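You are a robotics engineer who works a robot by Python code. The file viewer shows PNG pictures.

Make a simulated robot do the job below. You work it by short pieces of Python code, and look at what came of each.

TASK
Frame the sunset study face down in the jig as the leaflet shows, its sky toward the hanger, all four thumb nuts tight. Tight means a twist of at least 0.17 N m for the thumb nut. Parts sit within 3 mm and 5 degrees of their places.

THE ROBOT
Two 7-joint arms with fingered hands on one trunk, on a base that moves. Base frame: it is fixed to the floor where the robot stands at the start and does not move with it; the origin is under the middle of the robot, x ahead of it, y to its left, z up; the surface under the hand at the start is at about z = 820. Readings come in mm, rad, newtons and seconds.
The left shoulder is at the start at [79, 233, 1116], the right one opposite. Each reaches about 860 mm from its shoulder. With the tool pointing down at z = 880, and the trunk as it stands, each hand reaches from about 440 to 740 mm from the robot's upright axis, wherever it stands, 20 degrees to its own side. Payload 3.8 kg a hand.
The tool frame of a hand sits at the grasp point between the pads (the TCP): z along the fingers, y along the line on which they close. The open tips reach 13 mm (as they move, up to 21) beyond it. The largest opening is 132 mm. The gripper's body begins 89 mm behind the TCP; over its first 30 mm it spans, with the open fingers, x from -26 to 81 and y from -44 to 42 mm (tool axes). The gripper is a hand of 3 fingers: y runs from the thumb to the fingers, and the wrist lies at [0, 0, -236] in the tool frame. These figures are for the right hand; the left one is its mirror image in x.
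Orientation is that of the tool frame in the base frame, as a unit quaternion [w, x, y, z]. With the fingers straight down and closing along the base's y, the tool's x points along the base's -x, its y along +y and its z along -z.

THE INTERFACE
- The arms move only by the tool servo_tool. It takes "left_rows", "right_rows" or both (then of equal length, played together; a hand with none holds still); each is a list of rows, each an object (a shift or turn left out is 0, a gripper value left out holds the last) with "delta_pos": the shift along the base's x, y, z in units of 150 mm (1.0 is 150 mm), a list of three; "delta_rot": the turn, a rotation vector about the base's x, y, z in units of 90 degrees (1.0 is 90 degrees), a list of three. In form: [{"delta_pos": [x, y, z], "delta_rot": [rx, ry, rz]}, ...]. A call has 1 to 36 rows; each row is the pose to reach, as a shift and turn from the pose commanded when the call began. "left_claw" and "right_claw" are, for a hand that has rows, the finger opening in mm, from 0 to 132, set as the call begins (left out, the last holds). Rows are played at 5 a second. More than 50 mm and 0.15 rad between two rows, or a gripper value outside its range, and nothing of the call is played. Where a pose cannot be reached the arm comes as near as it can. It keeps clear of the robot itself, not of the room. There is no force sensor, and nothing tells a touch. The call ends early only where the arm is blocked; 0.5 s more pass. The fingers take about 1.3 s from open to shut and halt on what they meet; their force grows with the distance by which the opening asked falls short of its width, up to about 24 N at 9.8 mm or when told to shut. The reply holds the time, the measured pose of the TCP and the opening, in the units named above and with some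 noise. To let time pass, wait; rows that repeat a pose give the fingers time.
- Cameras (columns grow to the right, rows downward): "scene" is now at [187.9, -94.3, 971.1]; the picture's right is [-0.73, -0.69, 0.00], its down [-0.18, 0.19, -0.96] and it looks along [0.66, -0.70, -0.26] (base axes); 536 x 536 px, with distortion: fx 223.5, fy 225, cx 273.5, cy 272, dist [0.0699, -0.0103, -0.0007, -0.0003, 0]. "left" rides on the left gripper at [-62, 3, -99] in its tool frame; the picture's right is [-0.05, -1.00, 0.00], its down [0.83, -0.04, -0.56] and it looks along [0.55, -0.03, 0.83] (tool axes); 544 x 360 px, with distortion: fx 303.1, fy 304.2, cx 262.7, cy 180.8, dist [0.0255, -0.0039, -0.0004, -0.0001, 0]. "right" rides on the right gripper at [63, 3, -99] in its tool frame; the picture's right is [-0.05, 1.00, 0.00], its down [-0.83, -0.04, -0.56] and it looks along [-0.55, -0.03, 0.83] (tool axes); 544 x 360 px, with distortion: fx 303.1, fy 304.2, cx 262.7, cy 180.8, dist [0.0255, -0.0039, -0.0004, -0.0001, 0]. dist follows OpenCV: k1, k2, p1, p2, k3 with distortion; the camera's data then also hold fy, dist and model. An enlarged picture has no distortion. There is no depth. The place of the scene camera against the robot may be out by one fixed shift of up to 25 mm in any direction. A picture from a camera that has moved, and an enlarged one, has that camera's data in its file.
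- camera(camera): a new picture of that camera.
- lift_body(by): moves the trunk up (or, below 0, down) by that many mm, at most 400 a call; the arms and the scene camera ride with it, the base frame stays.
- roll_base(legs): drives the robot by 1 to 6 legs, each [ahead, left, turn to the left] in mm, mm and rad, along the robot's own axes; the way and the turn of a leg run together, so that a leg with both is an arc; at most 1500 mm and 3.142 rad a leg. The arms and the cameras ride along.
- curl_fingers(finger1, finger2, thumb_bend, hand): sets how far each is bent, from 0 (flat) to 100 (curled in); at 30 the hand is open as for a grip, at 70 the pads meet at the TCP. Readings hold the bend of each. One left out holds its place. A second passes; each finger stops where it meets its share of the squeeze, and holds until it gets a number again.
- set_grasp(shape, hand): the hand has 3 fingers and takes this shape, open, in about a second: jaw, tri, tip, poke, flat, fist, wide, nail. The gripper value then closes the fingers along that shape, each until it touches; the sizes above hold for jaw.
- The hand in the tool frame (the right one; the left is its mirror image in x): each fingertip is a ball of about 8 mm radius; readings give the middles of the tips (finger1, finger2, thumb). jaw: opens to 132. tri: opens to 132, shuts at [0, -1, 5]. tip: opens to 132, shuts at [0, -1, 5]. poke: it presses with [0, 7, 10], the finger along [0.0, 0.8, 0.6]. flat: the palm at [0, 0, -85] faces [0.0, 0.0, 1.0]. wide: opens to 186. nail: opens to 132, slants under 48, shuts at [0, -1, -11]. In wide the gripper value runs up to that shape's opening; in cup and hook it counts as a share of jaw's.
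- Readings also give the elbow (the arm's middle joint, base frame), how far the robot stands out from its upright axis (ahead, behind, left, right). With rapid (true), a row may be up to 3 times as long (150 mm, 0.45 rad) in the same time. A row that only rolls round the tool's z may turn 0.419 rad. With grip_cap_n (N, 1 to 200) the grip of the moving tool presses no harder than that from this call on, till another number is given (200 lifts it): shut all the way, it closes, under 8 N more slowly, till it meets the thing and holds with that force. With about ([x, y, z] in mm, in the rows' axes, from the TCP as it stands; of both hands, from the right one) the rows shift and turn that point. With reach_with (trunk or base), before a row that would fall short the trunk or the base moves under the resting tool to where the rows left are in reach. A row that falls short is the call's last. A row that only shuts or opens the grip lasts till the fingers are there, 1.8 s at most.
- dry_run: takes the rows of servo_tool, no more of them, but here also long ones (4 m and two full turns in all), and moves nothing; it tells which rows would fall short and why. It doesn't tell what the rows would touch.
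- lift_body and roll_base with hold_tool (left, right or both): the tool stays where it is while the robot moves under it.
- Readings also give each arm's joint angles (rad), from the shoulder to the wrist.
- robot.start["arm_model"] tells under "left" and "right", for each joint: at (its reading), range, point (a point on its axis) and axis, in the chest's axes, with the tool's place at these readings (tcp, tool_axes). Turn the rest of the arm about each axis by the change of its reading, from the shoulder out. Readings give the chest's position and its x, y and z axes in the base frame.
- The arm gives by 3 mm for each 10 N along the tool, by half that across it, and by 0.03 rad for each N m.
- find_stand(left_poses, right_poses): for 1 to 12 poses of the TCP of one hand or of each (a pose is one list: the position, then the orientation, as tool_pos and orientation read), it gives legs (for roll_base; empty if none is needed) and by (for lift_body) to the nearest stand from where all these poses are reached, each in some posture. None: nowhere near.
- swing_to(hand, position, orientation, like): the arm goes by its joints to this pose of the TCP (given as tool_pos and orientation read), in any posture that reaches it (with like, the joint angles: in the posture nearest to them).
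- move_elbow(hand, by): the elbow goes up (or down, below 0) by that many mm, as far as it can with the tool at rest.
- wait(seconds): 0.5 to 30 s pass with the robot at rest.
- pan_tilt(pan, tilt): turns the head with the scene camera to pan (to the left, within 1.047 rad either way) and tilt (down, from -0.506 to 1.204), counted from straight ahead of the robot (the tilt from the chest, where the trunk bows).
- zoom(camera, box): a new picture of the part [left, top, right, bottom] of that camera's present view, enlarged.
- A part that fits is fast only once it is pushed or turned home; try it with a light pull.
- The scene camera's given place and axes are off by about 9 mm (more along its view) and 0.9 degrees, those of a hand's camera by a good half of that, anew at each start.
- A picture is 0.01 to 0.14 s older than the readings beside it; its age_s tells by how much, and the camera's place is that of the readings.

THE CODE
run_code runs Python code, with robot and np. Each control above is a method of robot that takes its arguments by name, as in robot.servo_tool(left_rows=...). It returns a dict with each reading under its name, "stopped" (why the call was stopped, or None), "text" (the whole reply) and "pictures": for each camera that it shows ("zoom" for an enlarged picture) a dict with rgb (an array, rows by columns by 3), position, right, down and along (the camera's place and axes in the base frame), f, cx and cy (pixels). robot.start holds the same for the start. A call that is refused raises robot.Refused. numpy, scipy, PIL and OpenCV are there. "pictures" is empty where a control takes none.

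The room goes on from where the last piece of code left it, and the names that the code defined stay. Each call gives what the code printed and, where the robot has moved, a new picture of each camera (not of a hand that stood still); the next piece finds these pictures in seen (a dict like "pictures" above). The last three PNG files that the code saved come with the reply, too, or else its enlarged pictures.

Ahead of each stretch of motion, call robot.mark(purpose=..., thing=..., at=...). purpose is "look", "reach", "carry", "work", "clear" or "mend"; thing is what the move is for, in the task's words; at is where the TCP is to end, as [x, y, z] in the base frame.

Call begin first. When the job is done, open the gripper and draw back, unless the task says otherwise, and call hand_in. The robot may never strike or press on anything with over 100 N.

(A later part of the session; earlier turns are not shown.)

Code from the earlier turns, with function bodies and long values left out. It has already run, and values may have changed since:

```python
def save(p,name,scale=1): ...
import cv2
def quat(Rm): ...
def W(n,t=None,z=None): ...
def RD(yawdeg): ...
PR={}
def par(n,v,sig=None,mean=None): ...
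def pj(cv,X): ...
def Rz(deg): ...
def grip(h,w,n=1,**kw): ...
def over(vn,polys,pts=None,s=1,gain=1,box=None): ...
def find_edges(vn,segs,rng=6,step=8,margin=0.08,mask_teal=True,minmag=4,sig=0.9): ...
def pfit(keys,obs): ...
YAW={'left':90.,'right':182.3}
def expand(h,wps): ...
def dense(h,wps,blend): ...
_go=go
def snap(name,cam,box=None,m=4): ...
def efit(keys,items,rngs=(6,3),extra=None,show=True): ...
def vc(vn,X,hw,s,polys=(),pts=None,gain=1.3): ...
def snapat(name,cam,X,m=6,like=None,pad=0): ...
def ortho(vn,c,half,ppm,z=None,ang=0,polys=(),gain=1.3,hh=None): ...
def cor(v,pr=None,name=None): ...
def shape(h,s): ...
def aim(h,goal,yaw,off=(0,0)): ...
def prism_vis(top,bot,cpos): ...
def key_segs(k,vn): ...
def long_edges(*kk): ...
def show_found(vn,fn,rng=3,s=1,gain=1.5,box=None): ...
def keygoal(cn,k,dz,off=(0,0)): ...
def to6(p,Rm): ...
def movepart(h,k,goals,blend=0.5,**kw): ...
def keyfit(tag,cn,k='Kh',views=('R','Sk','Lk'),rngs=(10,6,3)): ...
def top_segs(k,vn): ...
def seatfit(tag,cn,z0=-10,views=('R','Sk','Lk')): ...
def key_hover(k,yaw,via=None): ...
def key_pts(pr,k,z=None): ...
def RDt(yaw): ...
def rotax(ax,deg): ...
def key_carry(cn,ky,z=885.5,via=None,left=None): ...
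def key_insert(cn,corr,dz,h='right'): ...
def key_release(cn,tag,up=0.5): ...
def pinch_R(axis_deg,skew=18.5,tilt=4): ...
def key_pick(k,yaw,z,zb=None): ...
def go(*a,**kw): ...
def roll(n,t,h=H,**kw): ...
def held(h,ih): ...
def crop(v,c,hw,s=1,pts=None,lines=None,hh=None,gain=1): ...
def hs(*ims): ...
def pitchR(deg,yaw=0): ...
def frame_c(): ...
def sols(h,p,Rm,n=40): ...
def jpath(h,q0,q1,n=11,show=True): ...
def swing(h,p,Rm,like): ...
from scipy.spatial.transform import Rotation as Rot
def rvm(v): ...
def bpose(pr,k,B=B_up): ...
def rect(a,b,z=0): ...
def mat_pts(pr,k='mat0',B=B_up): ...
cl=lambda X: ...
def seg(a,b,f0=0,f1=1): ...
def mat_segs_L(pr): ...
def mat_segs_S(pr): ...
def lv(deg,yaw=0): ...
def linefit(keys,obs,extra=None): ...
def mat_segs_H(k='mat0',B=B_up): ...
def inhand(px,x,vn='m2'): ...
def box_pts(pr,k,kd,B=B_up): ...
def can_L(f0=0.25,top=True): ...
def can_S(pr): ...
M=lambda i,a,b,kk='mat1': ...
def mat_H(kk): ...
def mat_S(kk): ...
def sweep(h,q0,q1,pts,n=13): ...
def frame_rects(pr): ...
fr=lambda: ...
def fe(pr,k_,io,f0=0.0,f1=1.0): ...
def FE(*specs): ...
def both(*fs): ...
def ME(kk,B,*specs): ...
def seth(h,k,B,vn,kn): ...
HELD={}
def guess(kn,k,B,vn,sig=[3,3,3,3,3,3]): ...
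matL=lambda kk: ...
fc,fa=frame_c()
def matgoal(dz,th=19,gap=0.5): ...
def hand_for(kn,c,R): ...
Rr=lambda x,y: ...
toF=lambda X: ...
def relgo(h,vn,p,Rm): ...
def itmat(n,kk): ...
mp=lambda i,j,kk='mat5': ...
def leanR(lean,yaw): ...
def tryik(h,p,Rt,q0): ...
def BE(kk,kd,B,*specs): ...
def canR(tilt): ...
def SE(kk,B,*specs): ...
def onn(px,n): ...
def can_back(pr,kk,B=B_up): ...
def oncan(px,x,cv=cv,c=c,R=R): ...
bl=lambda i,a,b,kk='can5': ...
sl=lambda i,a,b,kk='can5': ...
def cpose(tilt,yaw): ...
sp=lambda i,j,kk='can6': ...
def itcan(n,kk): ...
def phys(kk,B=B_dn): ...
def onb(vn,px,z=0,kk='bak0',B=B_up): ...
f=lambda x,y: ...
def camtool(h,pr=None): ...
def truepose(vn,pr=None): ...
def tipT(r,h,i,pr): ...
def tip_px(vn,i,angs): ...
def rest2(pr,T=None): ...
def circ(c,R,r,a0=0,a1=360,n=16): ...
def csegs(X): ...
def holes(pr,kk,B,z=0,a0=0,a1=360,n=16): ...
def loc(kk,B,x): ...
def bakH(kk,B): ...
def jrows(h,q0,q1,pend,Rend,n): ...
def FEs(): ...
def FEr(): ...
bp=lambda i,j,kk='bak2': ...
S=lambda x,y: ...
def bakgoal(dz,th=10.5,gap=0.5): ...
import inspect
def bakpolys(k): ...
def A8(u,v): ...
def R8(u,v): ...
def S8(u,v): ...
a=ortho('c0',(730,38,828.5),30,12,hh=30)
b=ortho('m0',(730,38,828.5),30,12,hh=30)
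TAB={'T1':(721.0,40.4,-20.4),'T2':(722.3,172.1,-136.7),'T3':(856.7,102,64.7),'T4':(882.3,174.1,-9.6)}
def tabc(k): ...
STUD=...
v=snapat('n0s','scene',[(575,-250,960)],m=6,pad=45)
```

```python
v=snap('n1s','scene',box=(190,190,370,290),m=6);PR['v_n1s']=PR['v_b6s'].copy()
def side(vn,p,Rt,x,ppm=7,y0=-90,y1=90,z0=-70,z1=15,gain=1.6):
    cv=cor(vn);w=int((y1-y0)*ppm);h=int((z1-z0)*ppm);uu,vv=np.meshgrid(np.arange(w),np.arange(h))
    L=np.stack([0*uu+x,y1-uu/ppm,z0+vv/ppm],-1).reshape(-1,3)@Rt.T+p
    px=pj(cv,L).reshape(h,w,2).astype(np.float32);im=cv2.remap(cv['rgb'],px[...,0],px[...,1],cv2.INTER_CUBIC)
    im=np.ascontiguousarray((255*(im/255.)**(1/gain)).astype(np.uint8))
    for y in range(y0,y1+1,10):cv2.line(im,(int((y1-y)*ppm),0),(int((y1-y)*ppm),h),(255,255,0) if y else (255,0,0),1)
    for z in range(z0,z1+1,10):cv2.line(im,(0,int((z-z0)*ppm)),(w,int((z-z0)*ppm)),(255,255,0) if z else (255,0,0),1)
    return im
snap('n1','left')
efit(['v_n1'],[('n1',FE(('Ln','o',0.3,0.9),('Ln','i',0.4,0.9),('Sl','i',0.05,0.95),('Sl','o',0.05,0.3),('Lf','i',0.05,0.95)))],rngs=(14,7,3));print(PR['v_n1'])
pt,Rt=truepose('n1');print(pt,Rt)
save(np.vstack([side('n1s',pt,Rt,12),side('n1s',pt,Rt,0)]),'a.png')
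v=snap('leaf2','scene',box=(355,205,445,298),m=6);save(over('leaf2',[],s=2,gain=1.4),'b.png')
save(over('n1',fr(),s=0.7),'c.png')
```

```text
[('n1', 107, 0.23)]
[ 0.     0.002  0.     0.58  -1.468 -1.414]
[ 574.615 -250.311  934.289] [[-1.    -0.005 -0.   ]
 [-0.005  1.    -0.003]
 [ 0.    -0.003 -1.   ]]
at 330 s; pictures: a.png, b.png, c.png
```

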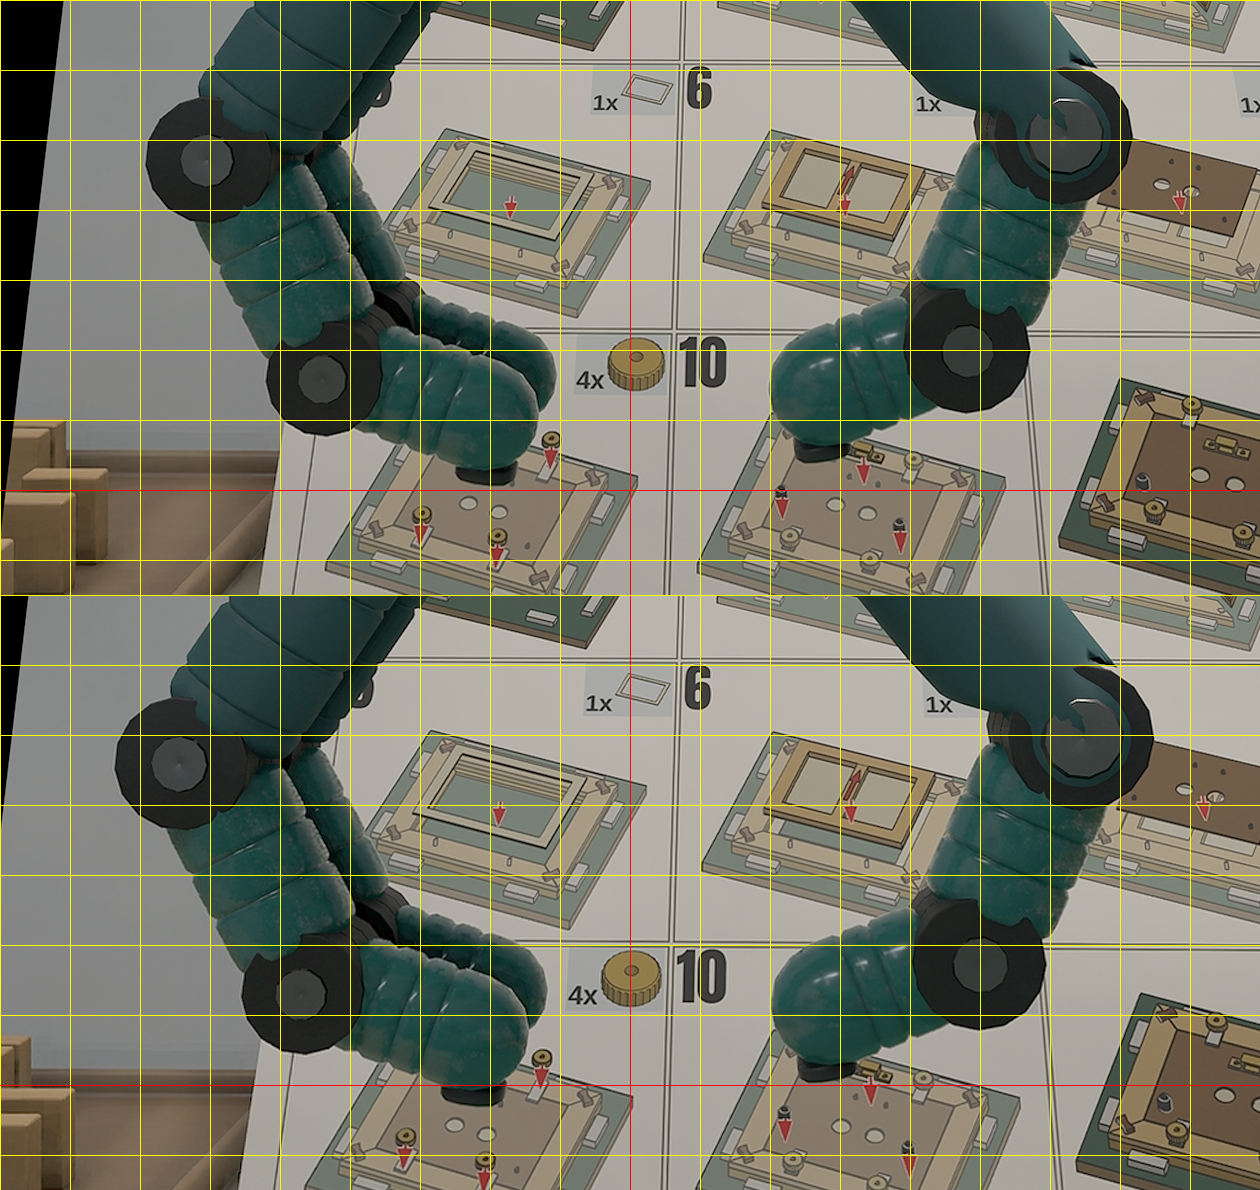

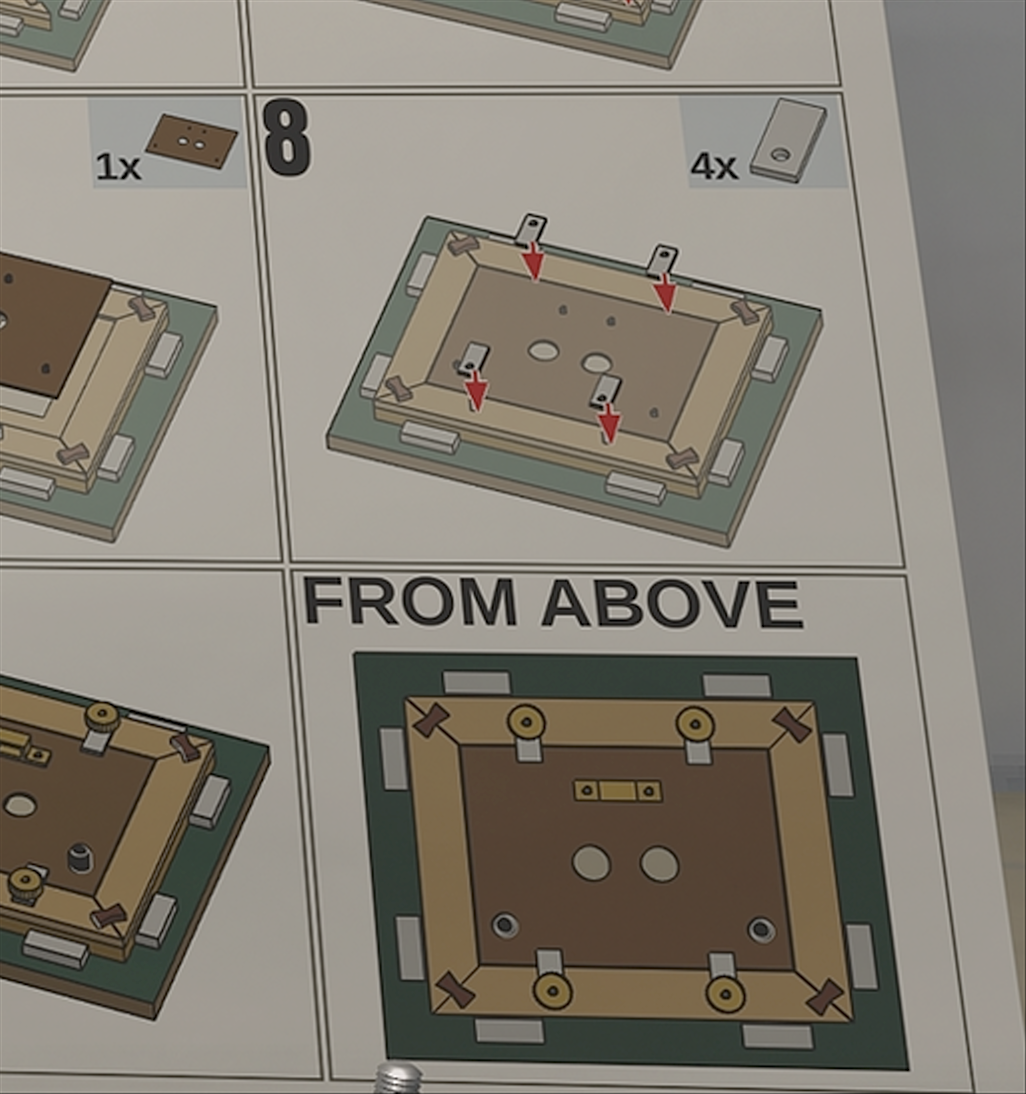

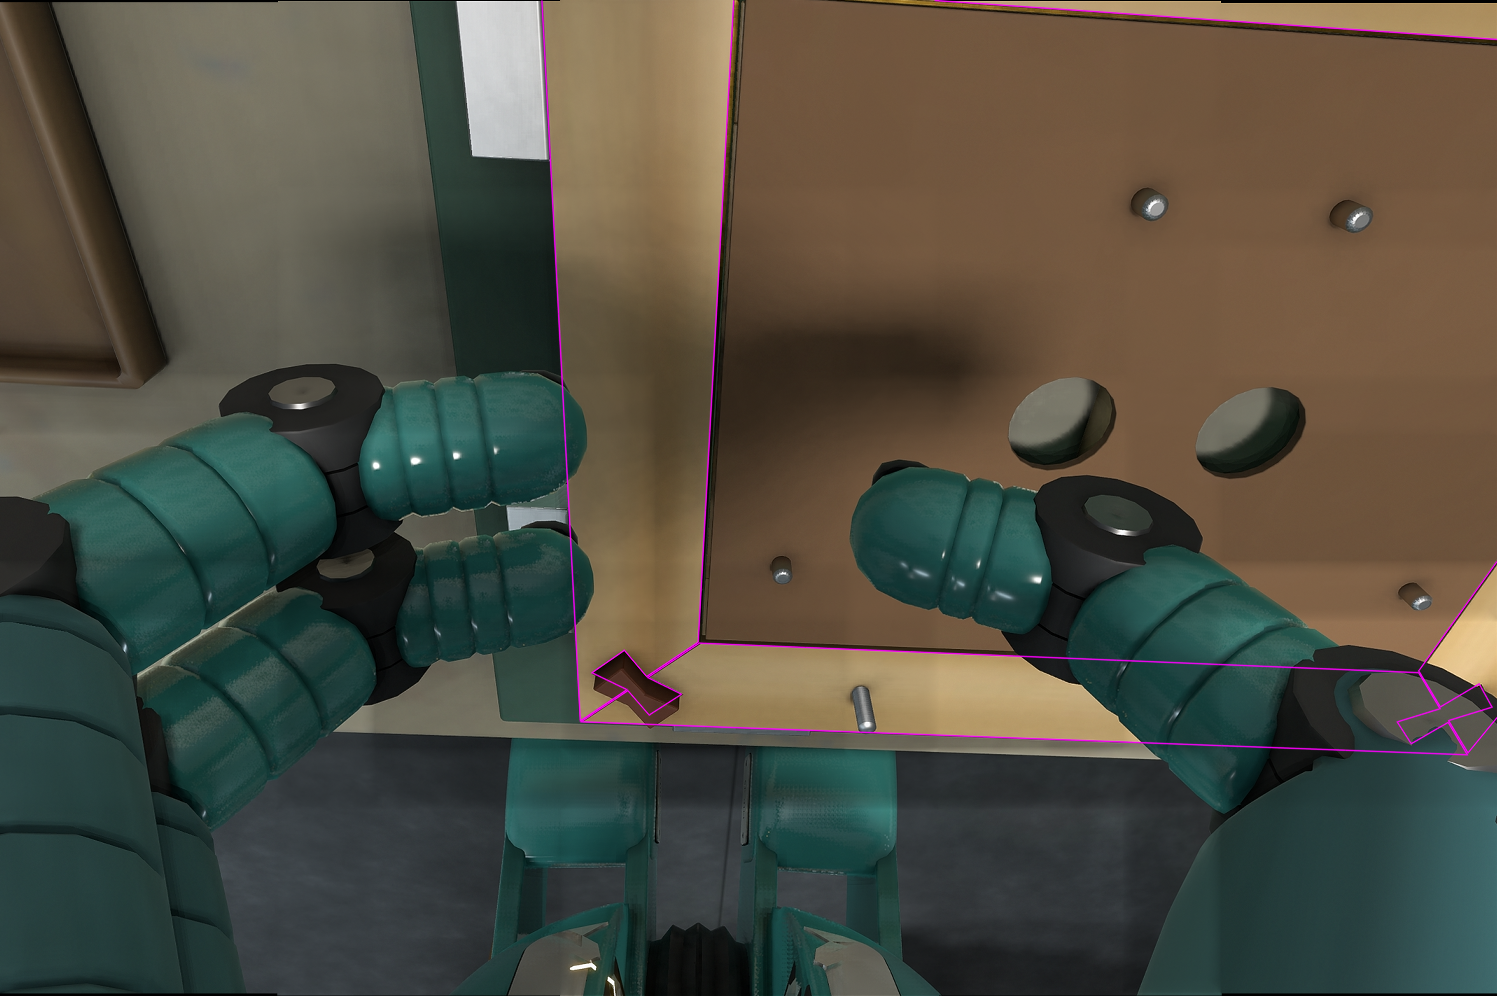

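```python
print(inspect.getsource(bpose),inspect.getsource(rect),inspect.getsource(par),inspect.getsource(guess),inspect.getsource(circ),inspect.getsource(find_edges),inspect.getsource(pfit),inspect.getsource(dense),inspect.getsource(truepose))
c_=tabc('T1');yaw=159.6
mid=RDt(yaw)@np.array([0,-2.5,0])
pT=np.r_[c_,0]-mid;print(pT)
go(left=[((640,-90,930),80,45),((pT[0],pT[1],868),yaw,30)],dry=True)
```

```text
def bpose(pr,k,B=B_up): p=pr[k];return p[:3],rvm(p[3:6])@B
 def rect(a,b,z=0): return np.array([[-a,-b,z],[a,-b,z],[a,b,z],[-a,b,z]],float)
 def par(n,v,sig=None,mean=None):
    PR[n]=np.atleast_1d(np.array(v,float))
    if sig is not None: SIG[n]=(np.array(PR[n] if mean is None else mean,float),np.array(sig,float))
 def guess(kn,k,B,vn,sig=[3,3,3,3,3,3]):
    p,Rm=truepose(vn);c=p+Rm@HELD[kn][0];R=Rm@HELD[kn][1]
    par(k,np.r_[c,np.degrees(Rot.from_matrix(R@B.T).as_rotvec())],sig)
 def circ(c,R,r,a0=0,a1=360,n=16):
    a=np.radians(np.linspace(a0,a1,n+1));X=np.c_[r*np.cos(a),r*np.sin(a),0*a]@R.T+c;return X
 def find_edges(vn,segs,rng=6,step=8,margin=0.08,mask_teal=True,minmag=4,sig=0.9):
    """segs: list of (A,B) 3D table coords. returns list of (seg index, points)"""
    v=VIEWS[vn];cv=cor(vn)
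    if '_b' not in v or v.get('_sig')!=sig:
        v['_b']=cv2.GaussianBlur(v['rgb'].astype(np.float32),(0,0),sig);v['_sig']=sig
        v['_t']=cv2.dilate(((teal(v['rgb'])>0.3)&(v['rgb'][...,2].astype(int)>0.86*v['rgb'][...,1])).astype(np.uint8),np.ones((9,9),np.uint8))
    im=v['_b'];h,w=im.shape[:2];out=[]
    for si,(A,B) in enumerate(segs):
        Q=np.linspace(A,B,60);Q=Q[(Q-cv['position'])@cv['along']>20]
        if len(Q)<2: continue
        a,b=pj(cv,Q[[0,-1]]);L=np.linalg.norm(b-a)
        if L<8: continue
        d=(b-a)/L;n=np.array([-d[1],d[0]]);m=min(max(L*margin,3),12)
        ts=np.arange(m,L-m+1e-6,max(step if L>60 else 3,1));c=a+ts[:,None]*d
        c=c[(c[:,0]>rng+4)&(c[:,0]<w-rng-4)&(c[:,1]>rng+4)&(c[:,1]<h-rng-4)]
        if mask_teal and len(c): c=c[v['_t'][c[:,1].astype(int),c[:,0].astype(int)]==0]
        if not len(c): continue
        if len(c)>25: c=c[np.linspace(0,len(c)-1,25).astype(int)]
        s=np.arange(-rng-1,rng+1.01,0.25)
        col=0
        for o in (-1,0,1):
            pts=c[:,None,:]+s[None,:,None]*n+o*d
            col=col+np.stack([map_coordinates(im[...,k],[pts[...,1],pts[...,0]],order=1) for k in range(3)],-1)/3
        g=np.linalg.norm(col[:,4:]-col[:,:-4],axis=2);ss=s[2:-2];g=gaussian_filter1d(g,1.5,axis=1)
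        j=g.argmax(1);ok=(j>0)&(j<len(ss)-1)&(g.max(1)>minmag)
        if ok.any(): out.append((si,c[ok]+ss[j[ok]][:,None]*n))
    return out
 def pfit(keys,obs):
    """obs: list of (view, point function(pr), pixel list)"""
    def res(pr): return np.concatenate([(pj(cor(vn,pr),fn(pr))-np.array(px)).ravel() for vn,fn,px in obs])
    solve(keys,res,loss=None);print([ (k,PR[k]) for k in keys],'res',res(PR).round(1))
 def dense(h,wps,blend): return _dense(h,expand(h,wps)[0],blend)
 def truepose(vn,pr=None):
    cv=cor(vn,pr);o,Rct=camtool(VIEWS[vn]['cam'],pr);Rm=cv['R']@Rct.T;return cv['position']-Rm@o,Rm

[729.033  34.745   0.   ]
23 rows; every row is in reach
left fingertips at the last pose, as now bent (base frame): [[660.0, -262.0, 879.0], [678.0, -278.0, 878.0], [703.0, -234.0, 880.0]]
at 330 s; pictures: scene
```

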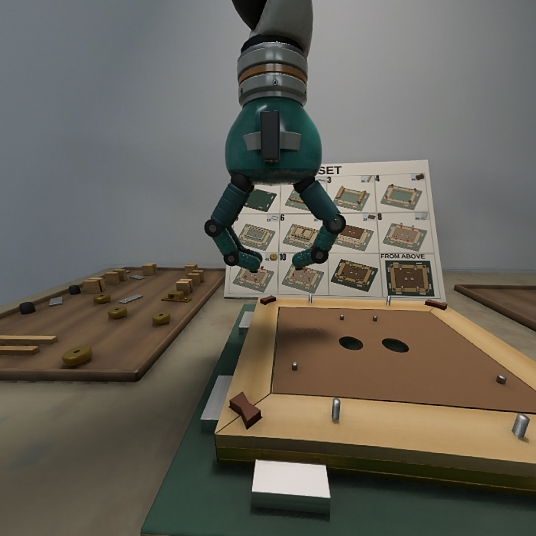

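```python
robot.mark(purpose='reach',thing='tab',at=[float(x) for x in W(pT[0],pT[1],823)])
r=go(left=[((640,-90,925),80,45),((pT[0],pT[1],875),yaw,30),((pT[0],pT[1],850),yaw,14)],lc=20)
snap('t1','left')
par('tabd',[18.4,8.0,3.8],[0.5,0.3,0.5]);par('tabh',[-9.5,3.45],[0.5,0.3])
def tabpolys(k,B,pr=None):
    pr=pr or PR
    P=box_pts(pr,k,'tabd',B);c,R=bpose(pr,k,B)
    return [np.vstack([P[0],P[0][:1]]),np.vstack([P[1],P[1][:1]]),circ(c+R@[pr['tabh'][0],0,0],R,pr['tabh'][1],n=20)]
TB={}
for k_ in TAB:
    TB[k_]=Rz(TAB[k_][2]);par(k_,np.r_[tabc(k_),828.7,0,0,0],[5,5,0.3,0.05,0.05,5])
save(over('t1',sum([tabpolys(k_,TB[k_]) for k_ in TAB],[]),s=0.7),'a.png')
save(vc('t1',PR['T1'][:3],260,2.5,tabpolys('T1',TB['T1'])),'b.png')
```

```text
left pos [729.989  36.186 849.6  ] yaw 159.40 z-axis [  -0.4    0.2 -100. ] err [ 0.956  1.44  -0.4  ] [ 0.109  0.232 -0.198] grip 19.8 nail 
   tips [[-12.3, 17.7, -10.8], [12.7, 18.3, -11.2], [0.6, -18.2, -11.4]] q [2.11, 0.951, -2.196, 1.105, -0.902, 1.094, 1.534] elbow [ 464.  101. 1209.]
t 335.2 base [ 104.818 -266.002] head -0.003 chest z 1121.0 stopped None
at 335 s; pictures: scene, left, a.png, b.png
```

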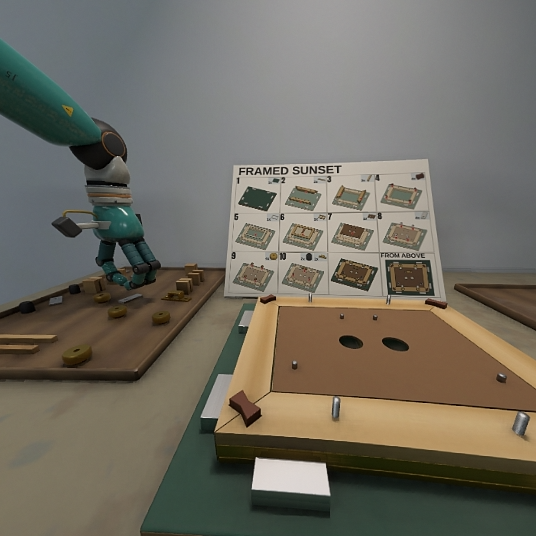

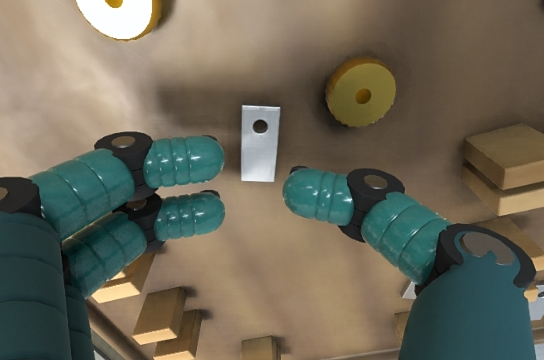

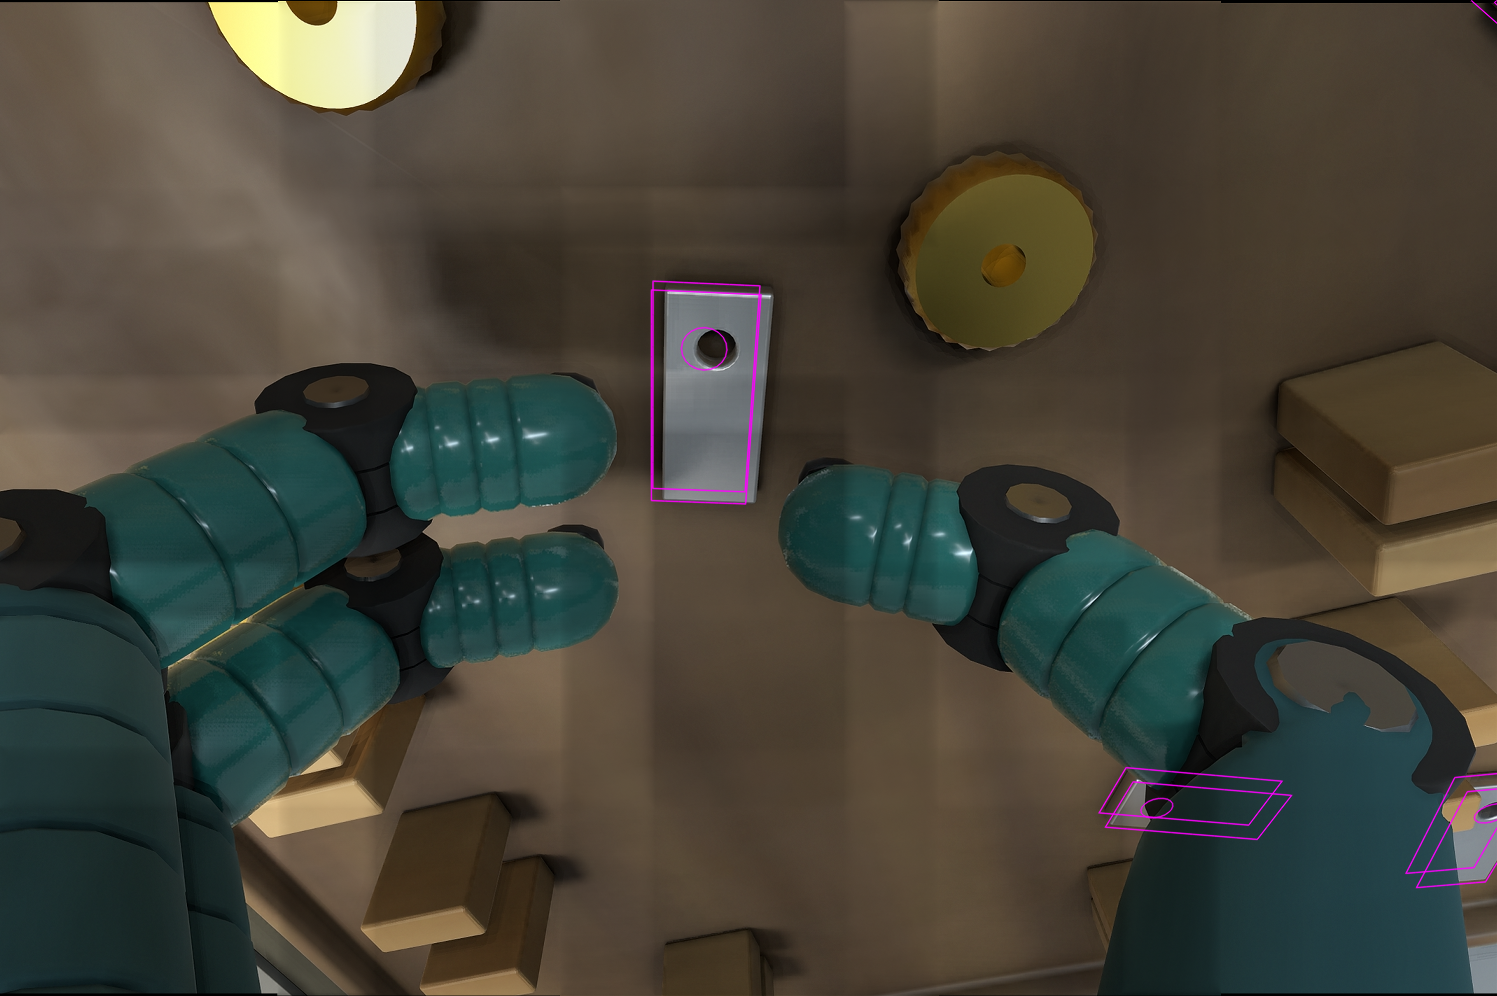

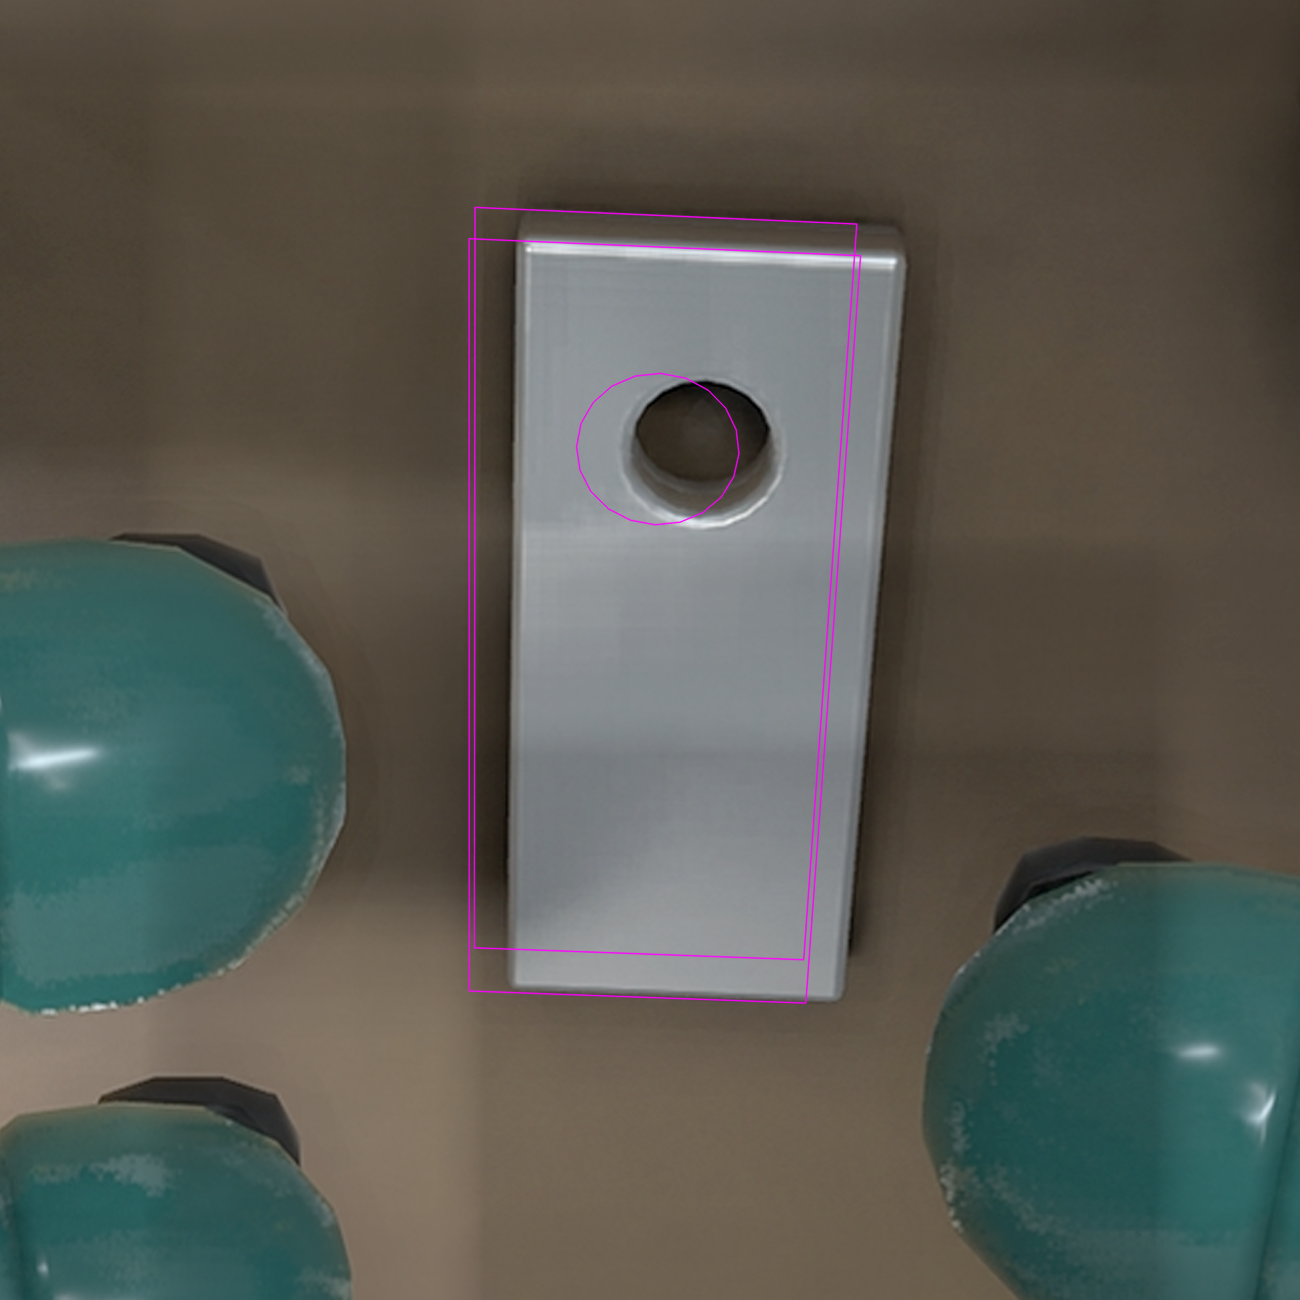

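```python
def tabE(k,B,vn,ends=True,hole=True,fr_=(0.05,0.95)):
    """silhouette edges of a tab as seen from view vn"""
    def f(pr):
        P=box_pts(pr,k,'tabd',B);c,R=bpose(pr,k,B);cam=cor(vn)['position'];out=[]
        for a,b,nrm in ((0,1,[0,-1,0]),(1,2,[1,0,0]),(2,3,[0,1,0]),(3,0,[-1,0,0])):
            if not ends and nrm[0]: continue
            vis=(R@np.array(nrm,float))@(cam-(P[0][a]+P[0][b])/2)>0
            out.append(seg(P[1 if vis else 0][a],P[1 if vis else 0][b],*fr_))
        return out
    return f
PR['T1'][:2]+=RDt(yaw)[:2,1]*-1.9
efit(['T1'],[('t1',tabE('T1',TB['T1'],'t1'))],rngs=(6,3))
efit(['T1','tabd'],[('t1',tabE('T1',TB['T1'],'t1'))],rngs=(3,3))
save(vc('t1',PR['T1'][:3],200,3,tabpolys('T1',TB['T1'])),'b.png')
pt,Rt=truepose('t1');print(pt,Rt, Rt.T@(PR['T1'][:3]-pt))
```

```text
[('t1', 78, 0.03)]
T1 [730.724  38.759 828.082   0.006   0.014  -0.219] +- [0.078 0.034 0.17  0.05  0.05  0.141]
[('t1', 78, 0.02)]
T1 [730.395  38.873 828.688  -0.      0.     -0.218] +- [0.168 0.062 0.298 0.05  0.05  0.14 ]
tabd [18.23   7.964  3.771] +- [0.103 0.03  0.493]
[730.302  36.341 849.311] [[ 0.937 -0.35  -0.005]
 [-0.35  -0.937  0.004]
 [-0.006 -0.002 -1.   ]] [-0.671 -2.368 20.632]
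at 335 s; pictures: b.png
```

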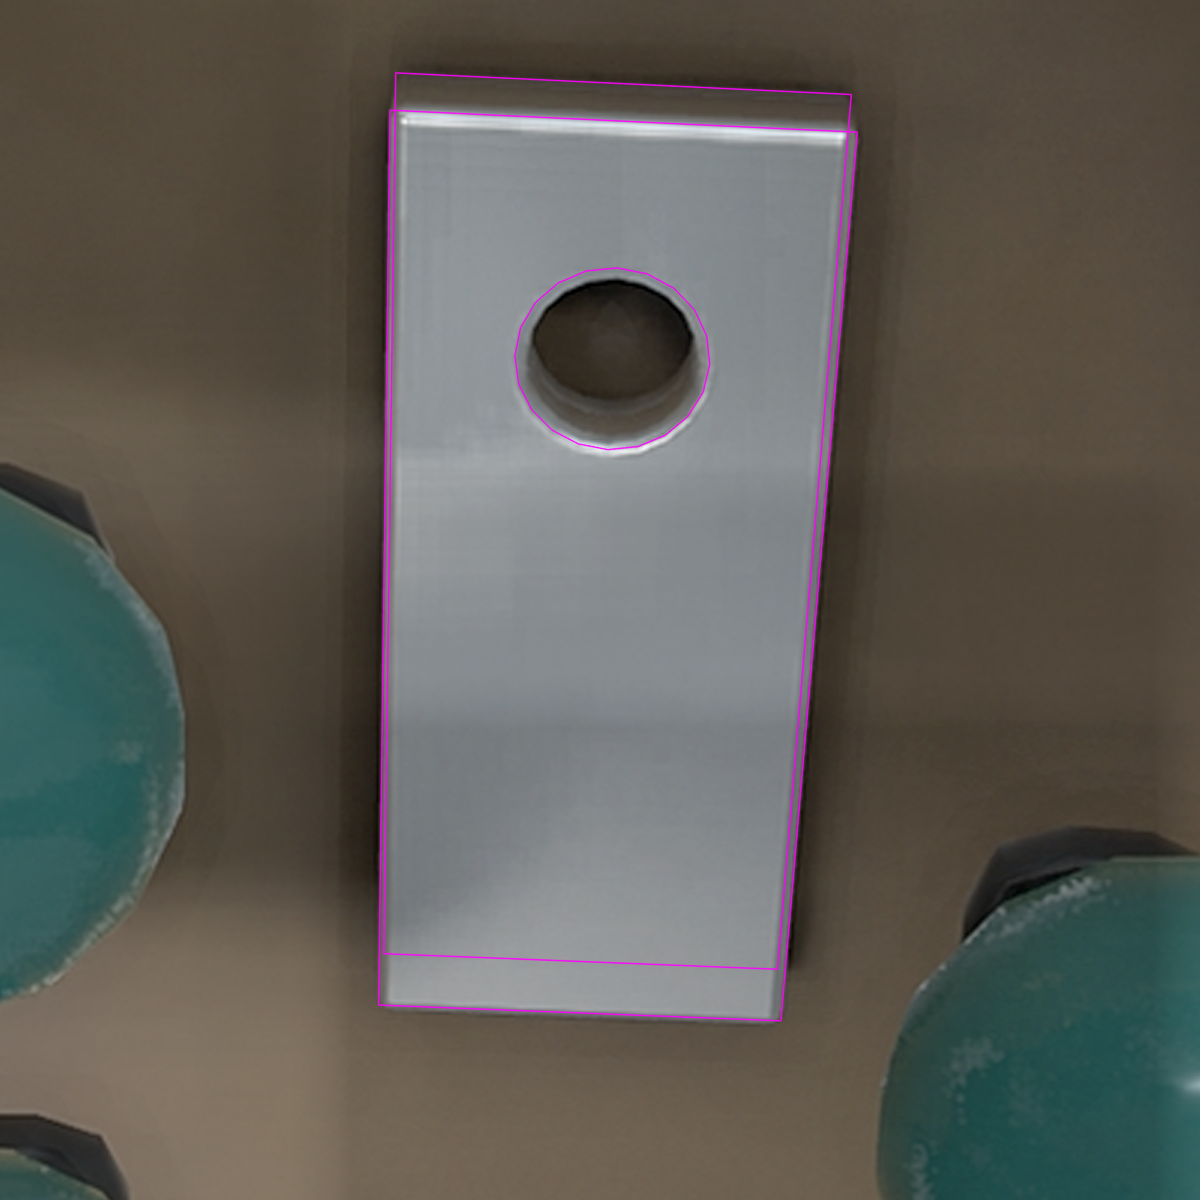

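```python
PR['tabd']=np.array([18.25,8,4.]);PR['tabh']=np.array([-9.3,3.45])
def tabgrasp(k,vn,flip,dz=0,yoff=0.3):
    c,R=bpose(PR,k,TB[k]);a=np.degrees(np.arctan2(R[1,0],R[0,0]))+flip
    Rm=RDt(a);p=np.r_[c[:2],c[2]-4-1.5+dz]+Rm@[0,yoff,0]
    return relgo('left',vn,p,Rm)
pg,Rg=tabgrasp('T1','t1',180,-1.0);print(pg)
r=go(left=[(pg+[0,0,9],Rg,10),(pg,Rg,4)],quiet=True)
r=grip('left',0,2,grip_cap_n=5)
snap('t1b','left')
save(vc('t1b',PR['T1'][:3],330,2,tabpolys('T1',TB['T1'])),'b.png')
```

```text
[729.02   36.996 822.877]
left pos [728.454  36.727 823.4  ] yaw 159.40 z-axis [   0.6   -0.4 -100. ] err [-0.566 -0.269  0.523] [-0.002 -0.048 -0.088] grip 9.2 nail 
   tips [[-12.0, 11.3, -11.1], [11.5, 12.4, -11.2], [0.0, -15.1, -12.4]] q [2.061, 0.944, -2.19, 1.101, -0.909, 1.042, 1.529] elbow [ 465.  100. 1194.]
t 338.0 base [ 104.818 -266.002] head -0.003 chest z 1121.0 stopped None
at 338 s; pictures: scene, left, b.png
```

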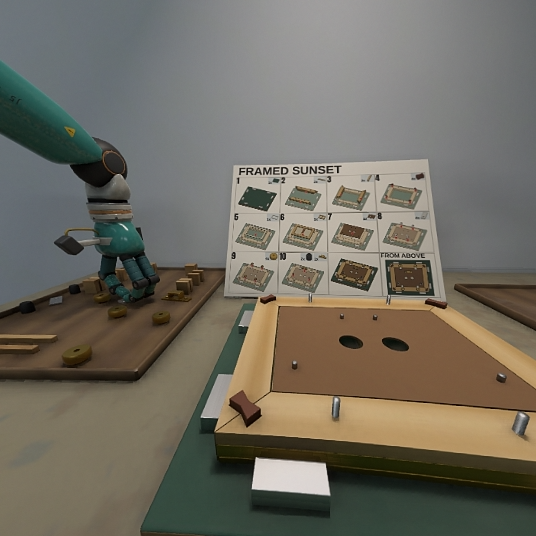

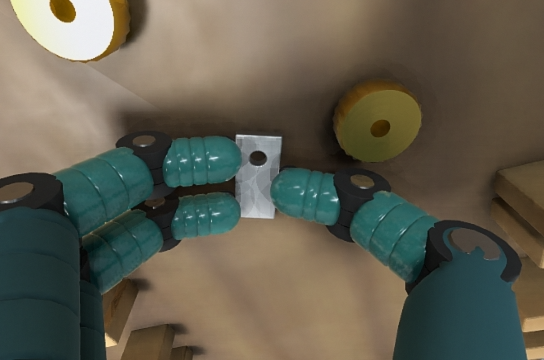

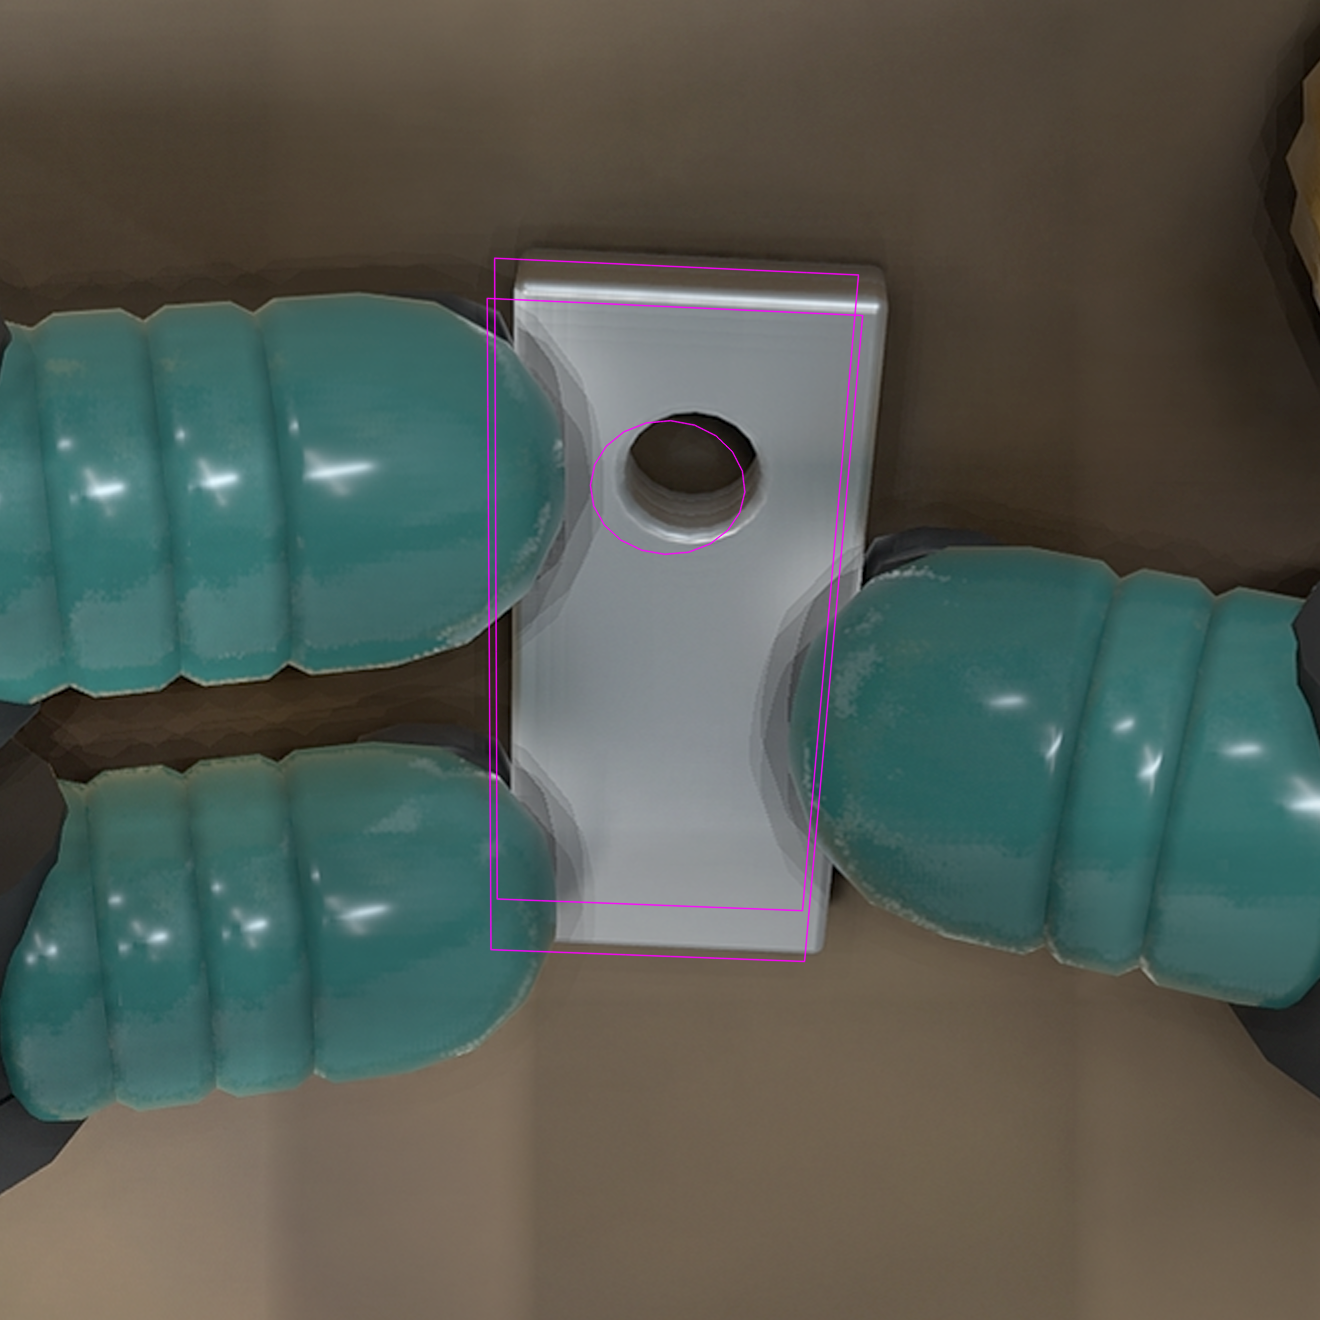

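```python
robot.mark(purpose='carry',thing='tab',at=[float(x) for x in W(635,-410,864)])
r=go(left=[(pg+[0,0,16],None,7),(pg+[0,0,40],None,10)]);YAW['left']=159.4
snap('t1c','left')
seth('left','T1',TB['T1'],'t1b','tab');print(HELD['tab'])
guess('tab','T1h',TB['T1'],'t1c')
save(vc('t1c',PR['T1h'][:3],330,2,tabpolys('T1h',TB['T1'])),'b.png')
```

```text
left pos [729.32   36.227 863.1  ] yaw 159.40 z-axis [   0.6   -0.4 -100. ] err [ 0.299 -0.77   0.223] [-0.002 -0.048 -0.088] grip 8.6 nail 
   tips [[-11.8, 12.0, -9.7], [11.5, 11.9, -10.4], [0.0, -15.1, -12.4]] q [2.133, 0.976, -2.185, 1.124, -0.911, 1.107, 1.538] elbow [ 459.  104. 1216.]
t 339.7 base [ 104.818 -266.002] head -0.003 chest z 1121.0 stopped None
(array([ 0.876, -0.577, -4.922]), array([[ 1.   ,  0.002,  0.006],
       [ 0.002, -1.   ,  0.002],
       [ 0.006, -0.002, -1.   ]]))
at 340 s; pictures: scene, left, b.png
```

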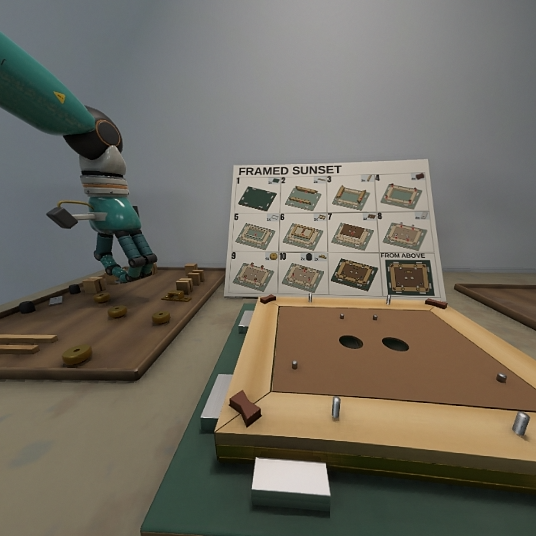

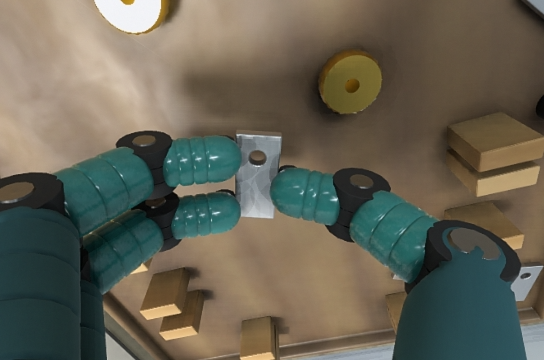

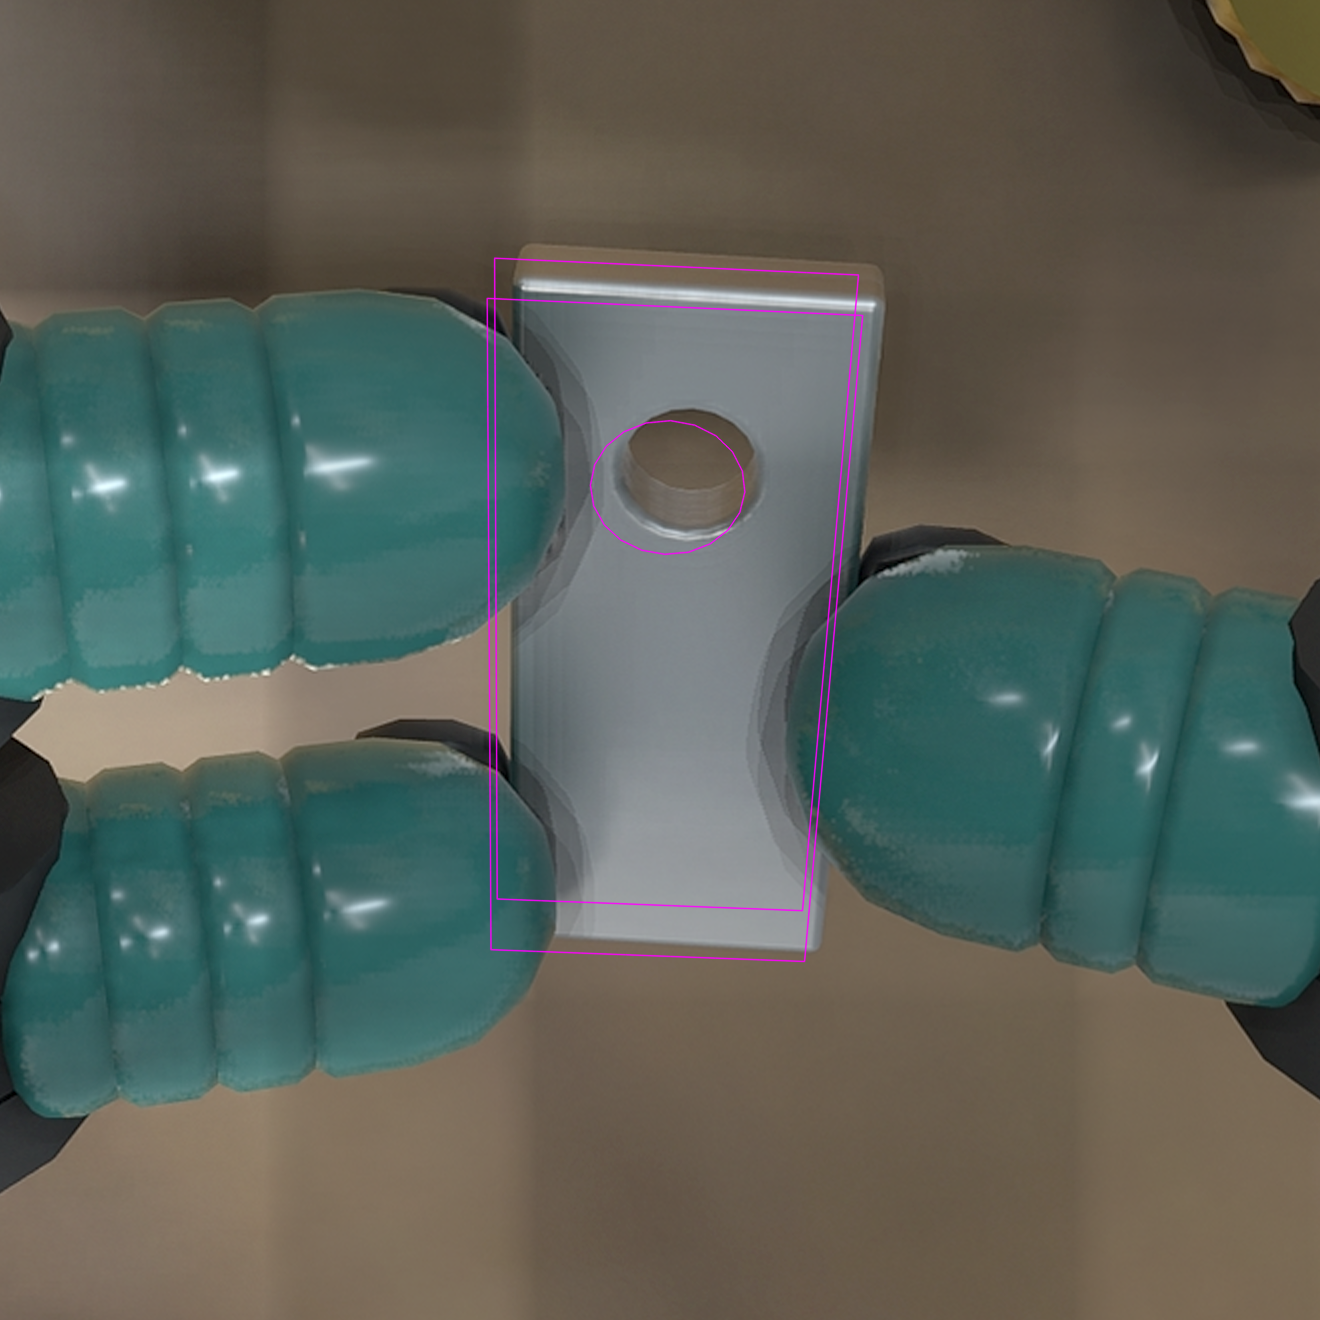

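```python
def fit_held_tab(k,vn,B,show=True):
    guess('tab',k,B,vn,sig=[3,3,0.4,0.5,0.5,3])
    efit([k],[(vn,tabE(k,B,vn))],rngs=(14,6,3),show=show)
    seth('left',k,B,vn,'tab')
    if show:print(HELD['tab'][0],np.degrees(Rot.from_matrix(HELD['tab'][1]@np.round(HELD['tab'][1]).T).as_rotvec()))
HELD['tab']=(np.array([0.3,-1.6,-5.3]),HELD['tab'][1])
fit_held_tab('T1h','t1c',TB['T1'])
save(vc('t1c',PR['T1h'][:3],200,2.5,tabpolys('T1h',TB['T1'])),'b.png')
def tabgoal(s,zb):
    R=Rz(fa+(180 if s[0]=='F' else 0));return np.r_[STUD[s],zb+4]-R@[PR['tabh'][0],0,0],R
ph,Rh=hand_for('tab',*tabgoal('FR',885));print(ph,Rh)
wp=[((700,0,895),140,25),((635,-130,915),80,40),((630,-340,905),10,40),((ph[0],ph[1],895),-0.3,22),(ph,-0.3,8)]
go(left=wp,dry=True)
```

```text
[('t1c', 61, 0.43)]
T1h [730.528  39.016 866.355   0.347   0.043  -0.508] +- [0.128 0.053 0.239 0.429 0.305 0.198]
[ 0.384 -1.492 -4.497] [ 0.478 -0.584  0.402]
[ 635.537 -408.215  884.512] [[-1.    -0.001 -0.01 ]
 [-0.001  1.     0.008]
 [ 0.01   0.008 -1.   ]]
26 rows; every row is in reach
left fingertips at the last pose, as now bent (base frame): [[440.0, -618.0, 895.0], [418.0, -609.0, 894.0], [418.0, -639.0, 897.0]]
at 340 s; pictures: scene, b.png
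```

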